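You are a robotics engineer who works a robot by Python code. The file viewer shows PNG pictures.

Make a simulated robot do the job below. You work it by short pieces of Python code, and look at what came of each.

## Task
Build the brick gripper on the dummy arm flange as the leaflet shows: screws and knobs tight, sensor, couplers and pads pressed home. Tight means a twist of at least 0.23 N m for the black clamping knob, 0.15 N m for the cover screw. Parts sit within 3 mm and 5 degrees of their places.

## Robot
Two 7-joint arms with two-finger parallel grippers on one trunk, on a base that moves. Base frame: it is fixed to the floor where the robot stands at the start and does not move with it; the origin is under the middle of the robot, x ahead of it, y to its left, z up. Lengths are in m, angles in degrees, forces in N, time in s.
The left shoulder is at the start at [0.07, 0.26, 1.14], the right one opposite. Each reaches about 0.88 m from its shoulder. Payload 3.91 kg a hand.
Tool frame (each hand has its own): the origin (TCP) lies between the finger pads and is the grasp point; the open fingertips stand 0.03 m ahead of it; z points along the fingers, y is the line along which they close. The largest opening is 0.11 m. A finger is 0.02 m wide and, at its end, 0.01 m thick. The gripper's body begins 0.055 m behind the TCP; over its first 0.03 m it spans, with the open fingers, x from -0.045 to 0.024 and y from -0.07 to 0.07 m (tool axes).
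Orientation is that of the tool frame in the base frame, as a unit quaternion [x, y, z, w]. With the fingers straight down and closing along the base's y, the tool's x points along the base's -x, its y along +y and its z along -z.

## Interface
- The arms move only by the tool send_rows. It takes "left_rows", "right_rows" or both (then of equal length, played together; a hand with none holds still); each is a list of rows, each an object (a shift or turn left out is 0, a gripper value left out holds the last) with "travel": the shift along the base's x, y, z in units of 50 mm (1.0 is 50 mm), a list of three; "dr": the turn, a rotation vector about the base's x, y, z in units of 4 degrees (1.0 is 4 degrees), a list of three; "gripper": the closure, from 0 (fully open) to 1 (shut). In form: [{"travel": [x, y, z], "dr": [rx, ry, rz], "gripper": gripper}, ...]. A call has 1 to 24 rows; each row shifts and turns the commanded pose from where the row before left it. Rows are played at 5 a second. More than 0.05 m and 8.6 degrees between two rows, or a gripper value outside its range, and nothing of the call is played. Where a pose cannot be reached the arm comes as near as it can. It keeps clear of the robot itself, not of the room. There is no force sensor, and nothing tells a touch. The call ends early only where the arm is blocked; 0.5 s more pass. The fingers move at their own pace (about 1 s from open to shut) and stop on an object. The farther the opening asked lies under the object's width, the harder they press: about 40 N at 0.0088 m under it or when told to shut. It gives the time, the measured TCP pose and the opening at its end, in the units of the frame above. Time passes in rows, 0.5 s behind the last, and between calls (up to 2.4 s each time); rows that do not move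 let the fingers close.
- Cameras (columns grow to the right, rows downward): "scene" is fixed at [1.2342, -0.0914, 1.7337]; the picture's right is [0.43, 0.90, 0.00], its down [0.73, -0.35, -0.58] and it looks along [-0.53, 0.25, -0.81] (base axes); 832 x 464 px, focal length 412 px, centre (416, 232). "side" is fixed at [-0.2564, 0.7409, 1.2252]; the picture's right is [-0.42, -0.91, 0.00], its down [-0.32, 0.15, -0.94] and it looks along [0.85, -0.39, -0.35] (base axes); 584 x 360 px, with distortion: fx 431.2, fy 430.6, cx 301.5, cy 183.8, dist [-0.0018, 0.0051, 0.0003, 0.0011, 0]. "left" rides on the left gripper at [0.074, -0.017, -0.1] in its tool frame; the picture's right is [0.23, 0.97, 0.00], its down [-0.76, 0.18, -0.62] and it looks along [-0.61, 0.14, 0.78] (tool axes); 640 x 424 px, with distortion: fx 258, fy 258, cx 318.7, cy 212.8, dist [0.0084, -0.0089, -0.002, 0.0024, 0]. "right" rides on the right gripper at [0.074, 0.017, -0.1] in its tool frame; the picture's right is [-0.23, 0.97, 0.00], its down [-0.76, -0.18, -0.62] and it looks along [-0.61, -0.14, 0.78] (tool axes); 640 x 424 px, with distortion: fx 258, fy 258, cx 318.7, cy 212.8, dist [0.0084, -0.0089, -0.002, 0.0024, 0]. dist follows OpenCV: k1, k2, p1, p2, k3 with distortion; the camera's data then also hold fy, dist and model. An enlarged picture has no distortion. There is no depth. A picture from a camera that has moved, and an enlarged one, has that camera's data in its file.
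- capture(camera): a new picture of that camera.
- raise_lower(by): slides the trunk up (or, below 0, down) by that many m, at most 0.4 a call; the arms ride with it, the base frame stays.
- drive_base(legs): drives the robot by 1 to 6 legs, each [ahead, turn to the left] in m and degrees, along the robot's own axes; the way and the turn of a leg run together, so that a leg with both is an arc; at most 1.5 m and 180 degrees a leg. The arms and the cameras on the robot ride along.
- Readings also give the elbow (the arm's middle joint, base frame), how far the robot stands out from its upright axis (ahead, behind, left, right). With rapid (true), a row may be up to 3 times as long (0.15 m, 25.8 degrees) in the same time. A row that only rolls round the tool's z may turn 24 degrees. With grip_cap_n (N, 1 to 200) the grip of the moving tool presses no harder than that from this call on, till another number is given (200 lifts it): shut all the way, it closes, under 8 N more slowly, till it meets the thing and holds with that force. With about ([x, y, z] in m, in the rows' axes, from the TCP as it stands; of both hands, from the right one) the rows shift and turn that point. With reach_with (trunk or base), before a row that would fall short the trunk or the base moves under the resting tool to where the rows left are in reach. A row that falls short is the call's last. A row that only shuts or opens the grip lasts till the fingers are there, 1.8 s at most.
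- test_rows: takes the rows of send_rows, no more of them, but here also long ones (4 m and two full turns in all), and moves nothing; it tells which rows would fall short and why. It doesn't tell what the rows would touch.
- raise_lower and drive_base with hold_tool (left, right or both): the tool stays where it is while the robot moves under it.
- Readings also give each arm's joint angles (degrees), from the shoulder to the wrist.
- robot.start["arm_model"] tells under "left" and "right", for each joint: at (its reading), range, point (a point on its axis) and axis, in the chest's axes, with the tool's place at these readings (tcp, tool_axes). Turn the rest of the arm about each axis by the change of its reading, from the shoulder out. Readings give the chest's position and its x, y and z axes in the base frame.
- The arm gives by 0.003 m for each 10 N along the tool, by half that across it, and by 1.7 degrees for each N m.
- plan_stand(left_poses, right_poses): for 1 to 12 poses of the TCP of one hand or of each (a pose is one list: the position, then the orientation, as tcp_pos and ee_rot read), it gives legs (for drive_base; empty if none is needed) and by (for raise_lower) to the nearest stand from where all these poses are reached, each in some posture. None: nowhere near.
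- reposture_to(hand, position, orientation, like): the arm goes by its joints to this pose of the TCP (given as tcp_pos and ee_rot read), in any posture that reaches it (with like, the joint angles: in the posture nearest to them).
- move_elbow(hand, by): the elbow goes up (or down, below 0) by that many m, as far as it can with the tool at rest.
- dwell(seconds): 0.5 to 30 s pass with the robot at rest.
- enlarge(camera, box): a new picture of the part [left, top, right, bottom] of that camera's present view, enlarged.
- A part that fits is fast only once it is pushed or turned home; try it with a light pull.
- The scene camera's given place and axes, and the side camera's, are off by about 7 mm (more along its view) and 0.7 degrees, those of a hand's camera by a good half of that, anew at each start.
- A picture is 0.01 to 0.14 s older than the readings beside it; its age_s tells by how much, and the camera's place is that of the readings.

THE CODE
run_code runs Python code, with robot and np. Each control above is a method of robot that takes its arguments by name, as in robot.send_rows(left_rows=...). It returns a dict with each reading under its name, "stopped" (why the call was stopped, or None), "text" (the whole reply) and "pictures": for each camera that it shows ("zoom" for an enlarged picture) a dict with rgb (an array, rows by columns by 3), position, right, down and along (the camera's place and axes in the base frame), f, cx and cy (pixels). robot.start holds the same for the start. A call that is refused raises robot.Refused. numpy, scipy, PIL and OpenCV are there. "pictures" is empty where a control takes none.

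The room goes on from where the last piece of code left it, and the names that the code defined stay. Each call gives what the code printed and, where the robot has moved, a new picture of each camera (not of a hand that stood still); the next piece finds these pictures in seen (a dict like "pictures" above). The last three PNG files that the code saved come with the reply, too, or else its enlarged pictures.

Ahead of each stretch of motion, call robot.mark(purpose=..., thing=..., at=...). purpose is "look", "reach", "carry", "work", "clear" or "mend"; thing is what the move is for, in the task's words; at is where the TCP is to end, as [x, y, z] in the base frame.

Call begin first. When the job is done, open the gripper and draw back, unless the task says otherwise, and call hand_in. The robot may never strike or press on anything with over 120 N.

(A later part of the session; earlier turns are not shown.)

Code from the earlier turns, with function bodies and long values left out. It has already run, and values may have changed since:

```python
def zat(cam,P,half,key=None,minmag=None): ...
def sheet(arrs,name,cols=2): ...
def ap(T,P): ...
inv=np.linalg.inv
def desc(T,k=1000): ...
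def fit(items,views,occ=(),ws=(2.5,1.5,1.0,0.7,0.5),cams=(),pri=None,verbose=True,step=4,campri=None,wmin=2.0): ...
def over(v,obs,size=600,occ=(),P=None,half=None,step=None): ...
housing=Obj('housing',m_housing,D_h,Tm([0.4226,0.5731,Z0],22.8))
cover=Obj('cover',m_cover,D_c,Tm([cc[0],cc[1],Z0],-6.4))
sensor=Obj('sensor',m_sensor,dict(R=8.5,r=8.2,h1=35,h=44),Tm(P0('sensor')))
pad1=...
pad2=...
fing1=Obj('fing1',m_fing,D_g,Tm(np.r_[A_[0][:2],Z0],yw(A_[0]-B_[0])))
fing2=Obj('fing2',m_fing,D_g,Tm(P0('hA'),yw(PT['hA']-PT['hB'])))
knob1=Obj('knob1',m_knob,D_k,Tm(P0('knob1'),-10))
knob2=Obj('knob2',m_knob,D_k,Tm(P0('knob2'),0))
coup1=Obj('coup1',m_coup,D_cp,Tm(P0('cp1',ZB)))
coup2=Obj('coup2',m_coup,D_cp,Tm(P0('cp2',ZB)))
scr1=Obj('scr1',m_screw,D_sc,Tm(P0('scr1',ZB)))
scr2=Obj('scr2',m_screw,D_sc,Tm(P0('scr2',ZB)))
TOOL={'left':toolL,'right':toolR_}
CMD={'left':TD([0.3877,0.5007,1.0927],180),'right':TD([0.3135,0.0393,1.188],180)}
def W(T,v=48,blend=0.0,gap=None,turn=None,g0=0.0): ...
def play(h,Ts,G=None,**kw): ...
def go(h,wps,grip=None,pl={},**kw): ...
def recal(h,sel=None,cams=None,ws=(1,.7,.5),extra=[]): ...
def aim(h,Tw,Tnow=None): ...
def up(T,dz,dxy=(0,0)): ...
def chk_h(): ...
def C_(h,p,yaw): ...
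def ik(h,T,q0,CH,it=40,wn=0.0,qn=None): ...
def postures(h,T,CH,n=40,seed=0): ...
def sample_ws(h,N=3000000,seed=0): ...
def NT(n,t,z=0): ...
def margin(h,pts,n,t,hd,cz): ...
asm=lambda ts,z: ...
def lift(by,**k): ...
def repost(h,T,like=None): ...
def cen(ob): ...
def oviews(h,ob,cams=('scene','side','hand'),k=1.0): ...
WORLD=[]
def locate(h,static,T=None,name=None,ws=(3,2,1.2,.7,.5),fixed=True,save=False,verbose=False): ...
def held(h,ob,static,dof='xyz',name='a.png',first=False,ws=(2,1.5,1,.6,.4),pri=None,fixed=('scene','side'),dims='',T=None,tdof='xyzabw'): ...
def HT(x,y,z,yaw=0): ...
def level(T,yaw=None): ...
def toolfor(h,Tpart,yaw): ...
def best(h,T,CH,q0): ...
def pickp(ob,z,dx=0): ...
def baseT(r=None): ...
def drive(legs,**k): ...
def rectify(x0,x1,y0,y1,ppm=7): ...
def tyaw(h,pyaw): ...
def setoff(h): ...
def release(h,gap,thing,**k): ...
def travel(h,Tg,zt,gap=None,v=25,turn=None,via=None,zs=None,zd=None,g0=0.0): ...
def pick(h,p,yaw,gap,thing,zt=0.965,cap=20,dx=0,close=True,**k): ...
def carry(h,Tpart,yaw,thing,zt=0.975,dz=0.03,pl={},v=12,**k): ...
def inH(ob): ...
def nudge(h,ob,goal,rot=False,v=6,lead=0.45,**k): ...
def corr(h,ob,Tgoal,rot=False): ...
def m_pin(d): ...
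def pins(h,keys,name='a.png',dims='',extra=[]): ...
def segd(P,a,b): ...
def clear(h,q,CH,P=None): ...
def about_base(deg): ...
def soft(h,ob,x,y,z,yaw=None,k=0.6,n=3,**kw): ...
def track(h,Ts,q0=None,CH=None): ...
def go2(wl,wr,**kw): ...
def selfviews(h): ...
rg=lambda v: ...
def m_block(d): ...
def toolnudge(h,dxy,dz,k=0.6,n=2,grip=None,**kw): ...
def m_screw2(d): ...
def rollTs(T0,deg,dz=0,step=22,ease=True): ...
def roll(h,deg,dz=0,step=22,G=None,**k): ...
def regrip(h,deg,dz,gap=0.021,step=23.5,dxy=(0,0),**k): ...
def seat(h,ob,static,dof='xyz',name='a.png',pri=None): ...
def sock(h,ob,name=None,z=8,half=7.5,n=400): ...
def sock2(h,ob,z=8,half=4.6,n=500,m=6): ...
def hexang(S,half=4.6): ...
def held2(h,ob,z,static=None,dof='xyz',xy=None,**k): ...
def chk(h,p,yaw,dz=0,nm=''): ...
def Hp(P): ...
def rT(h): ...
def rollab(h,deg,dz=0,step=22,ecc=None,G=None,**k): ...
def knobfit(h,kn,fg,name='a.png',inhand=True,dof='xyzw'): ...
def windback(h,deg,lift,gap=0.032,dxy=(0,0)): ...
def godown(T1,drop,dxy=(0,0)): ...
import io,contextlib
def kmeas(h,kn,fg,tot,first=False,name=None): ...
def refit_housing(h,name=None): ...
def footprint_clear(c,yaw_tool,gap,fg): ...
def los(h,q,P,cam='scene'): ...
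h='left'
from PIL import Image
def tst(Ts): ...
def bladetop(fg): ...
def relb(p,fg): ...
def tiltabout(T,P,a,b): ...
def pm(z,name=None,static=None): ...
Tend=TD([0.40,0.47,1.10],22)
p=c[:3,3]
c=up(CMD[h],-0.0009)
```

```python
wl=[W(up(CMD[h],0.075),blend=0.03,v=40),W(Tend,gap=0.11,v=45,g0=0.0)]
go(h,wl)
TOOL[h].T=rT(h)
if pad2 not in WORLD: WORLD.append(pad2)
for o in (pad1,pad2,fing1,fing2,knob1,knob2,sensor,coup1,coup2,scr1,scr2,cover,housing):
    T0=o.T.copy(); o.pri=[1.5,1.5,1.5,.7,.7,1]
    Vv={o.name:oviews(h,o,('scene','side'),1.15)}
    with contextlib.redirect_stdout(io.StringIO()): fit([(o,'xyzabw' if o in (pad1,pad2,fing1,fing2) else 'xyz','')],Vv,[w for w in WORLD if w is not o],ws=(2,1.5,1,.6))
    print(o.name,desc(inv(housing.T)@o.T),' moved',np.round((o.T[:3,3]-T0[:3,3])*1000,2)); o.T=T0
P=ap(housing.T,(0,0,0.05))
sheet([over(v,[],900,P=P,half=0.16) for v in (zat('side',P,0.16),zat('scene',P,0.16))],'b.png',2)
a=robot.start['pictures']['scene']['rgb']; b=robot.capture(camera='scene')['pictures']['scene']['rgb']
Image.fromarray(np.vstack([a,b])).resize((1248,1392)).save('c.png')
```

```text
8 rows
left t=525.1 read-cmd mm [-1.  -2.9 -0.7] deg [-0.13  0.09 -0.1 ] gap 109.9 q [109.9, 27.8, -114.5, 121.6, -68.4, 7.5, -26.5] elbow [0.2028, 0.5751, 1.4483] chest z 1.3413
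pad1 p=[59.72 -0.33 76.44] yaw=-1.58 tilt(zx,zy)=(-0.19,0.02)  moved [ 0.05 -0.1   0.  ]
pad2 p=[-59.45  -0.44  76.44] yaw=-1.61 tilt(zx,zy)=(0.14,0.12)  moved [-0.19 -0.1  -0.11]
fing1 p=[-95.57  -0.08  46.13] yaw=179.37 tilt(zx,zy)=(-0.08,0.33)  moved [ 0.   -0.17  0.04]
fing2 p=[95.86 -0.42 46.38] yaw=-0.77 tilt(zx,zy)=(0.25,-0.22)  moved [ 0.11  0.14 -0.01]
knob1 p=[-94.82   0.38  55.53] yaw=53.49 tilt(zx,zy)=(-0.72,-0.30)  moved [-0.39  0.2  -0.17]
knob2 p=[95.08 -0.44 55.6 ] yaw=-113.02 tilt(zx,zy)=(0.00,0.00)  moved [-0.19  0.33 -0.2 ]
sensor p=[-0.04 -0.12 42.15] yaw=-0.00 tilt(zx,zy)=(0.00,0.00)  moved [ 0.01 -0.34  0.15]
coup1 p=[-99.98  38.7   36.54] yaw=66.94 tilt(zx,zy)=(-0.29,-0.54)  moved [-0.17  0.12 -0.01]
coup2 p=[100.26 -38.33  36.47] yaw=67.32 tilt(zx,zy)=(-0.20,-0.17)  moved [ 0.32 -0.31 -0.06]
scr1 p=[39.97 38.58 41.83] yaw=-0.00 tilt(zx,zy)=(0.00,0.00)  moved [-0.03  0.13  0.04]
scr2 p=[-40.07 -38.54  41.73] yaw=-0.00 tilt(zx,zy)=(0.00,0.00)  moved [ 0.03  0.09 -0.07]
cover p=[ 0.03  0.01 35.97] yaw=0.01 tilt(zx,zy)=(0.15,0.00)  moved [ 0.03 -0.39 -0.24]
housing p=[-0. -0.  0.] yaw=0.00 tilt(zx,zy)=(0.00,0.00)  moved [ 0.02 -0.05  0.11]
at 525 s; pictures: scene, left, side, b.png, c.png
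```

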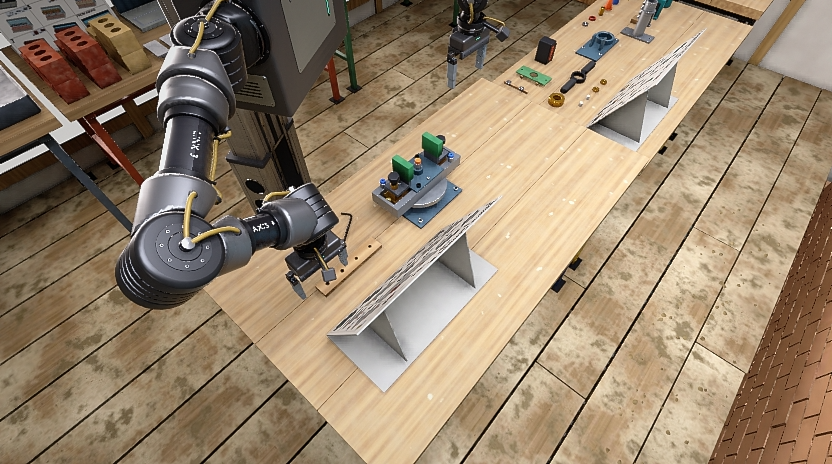

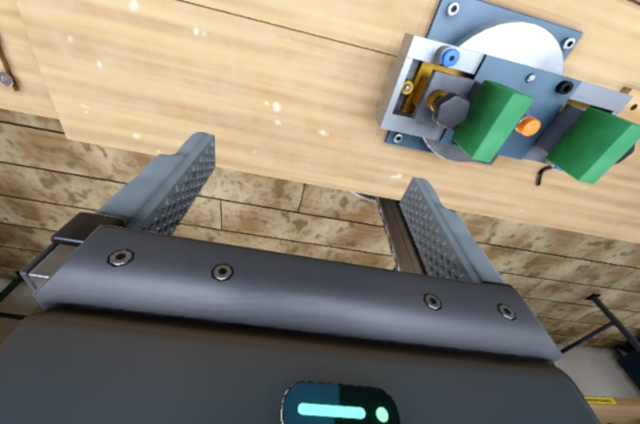

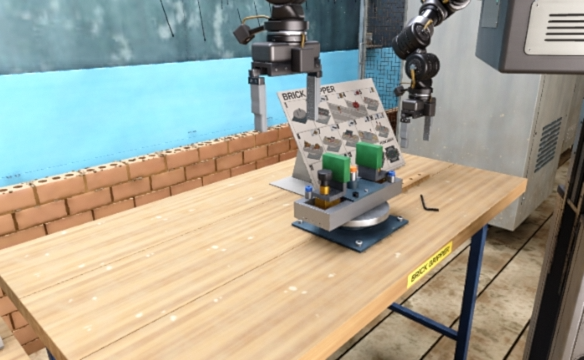

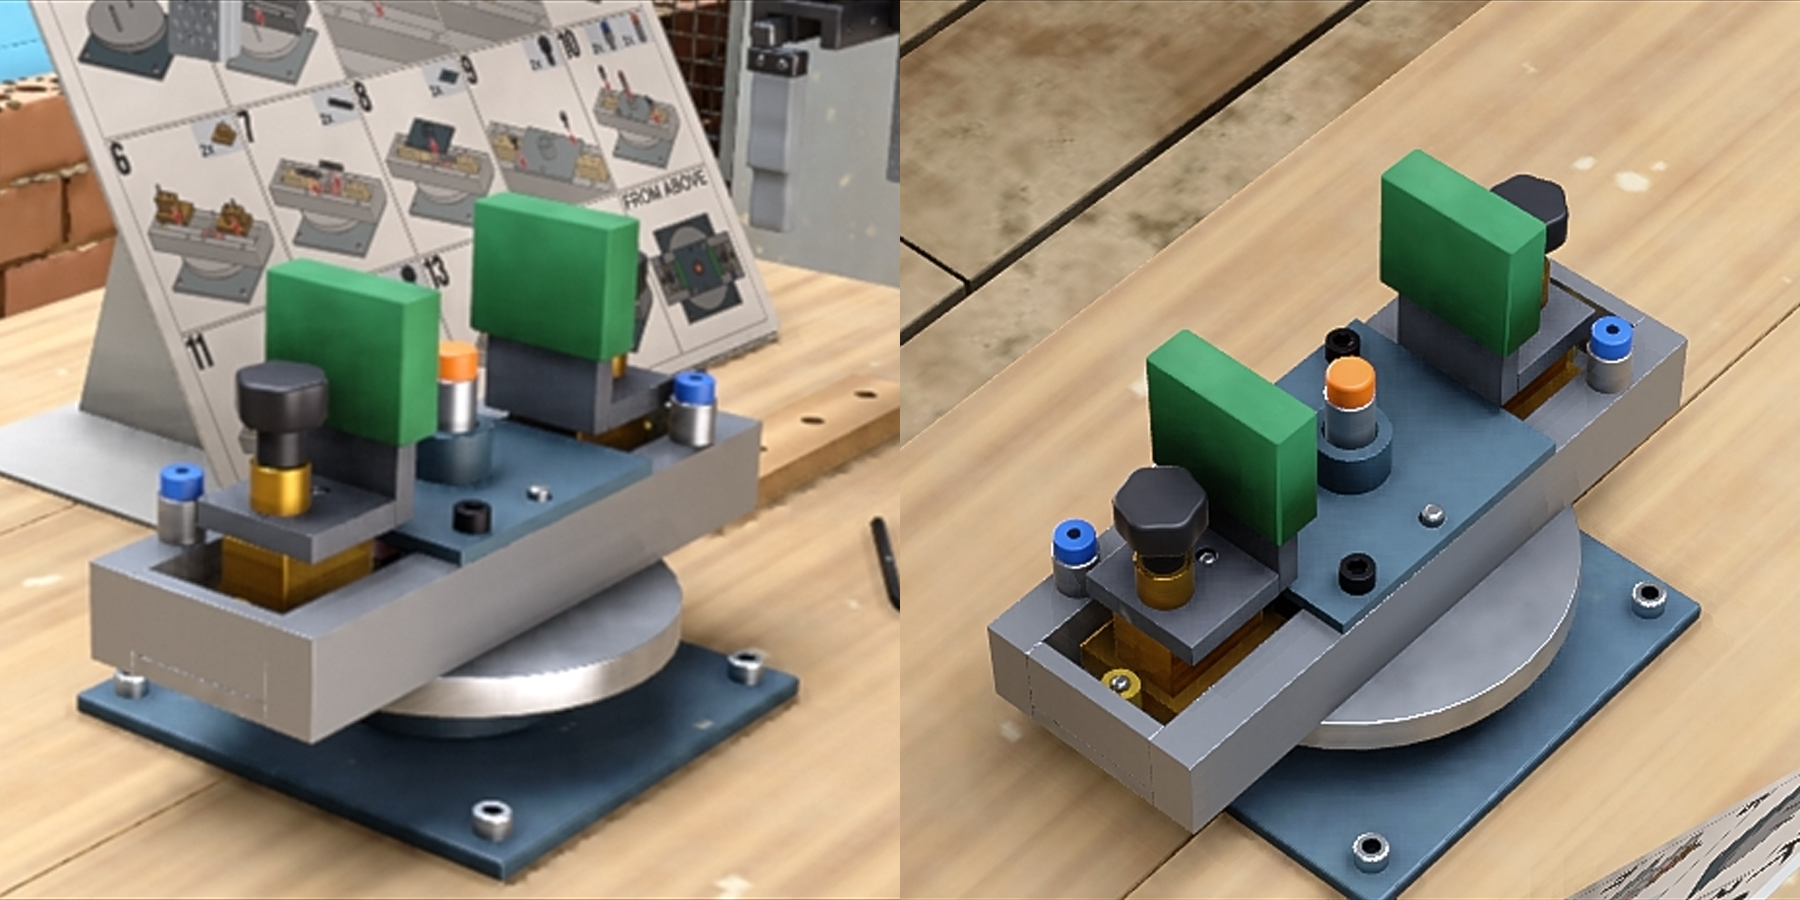

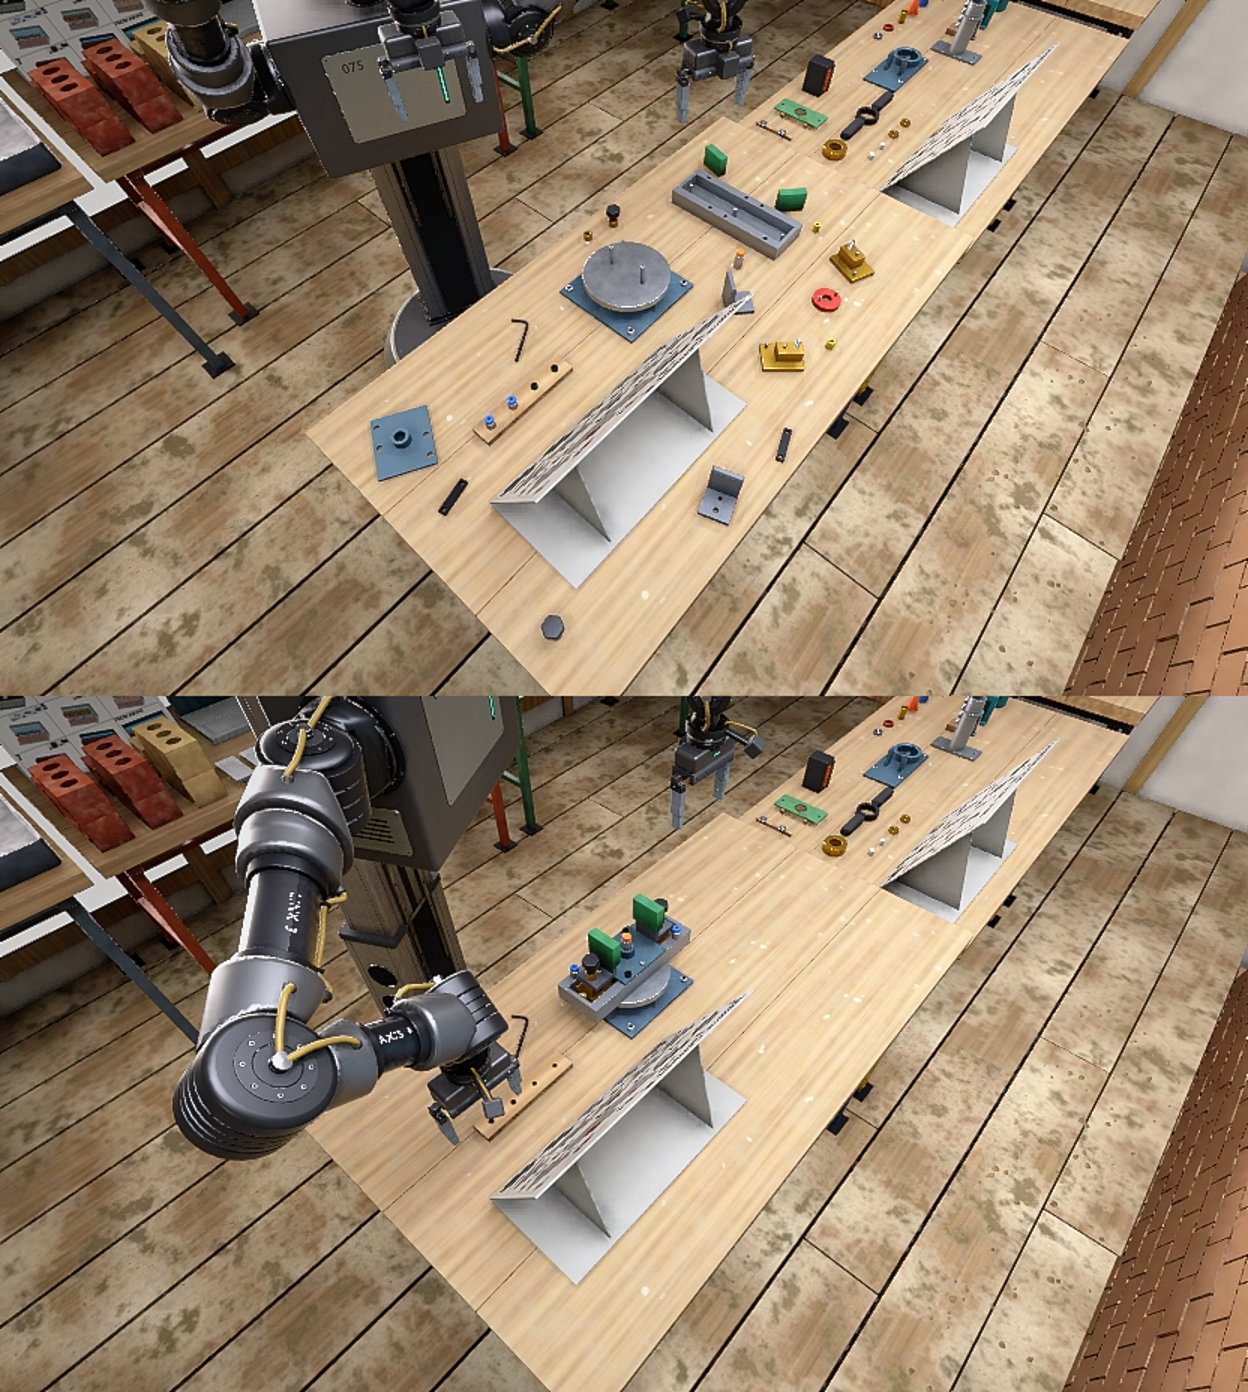

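Request:
hand_in()

```text
Handed in.
```

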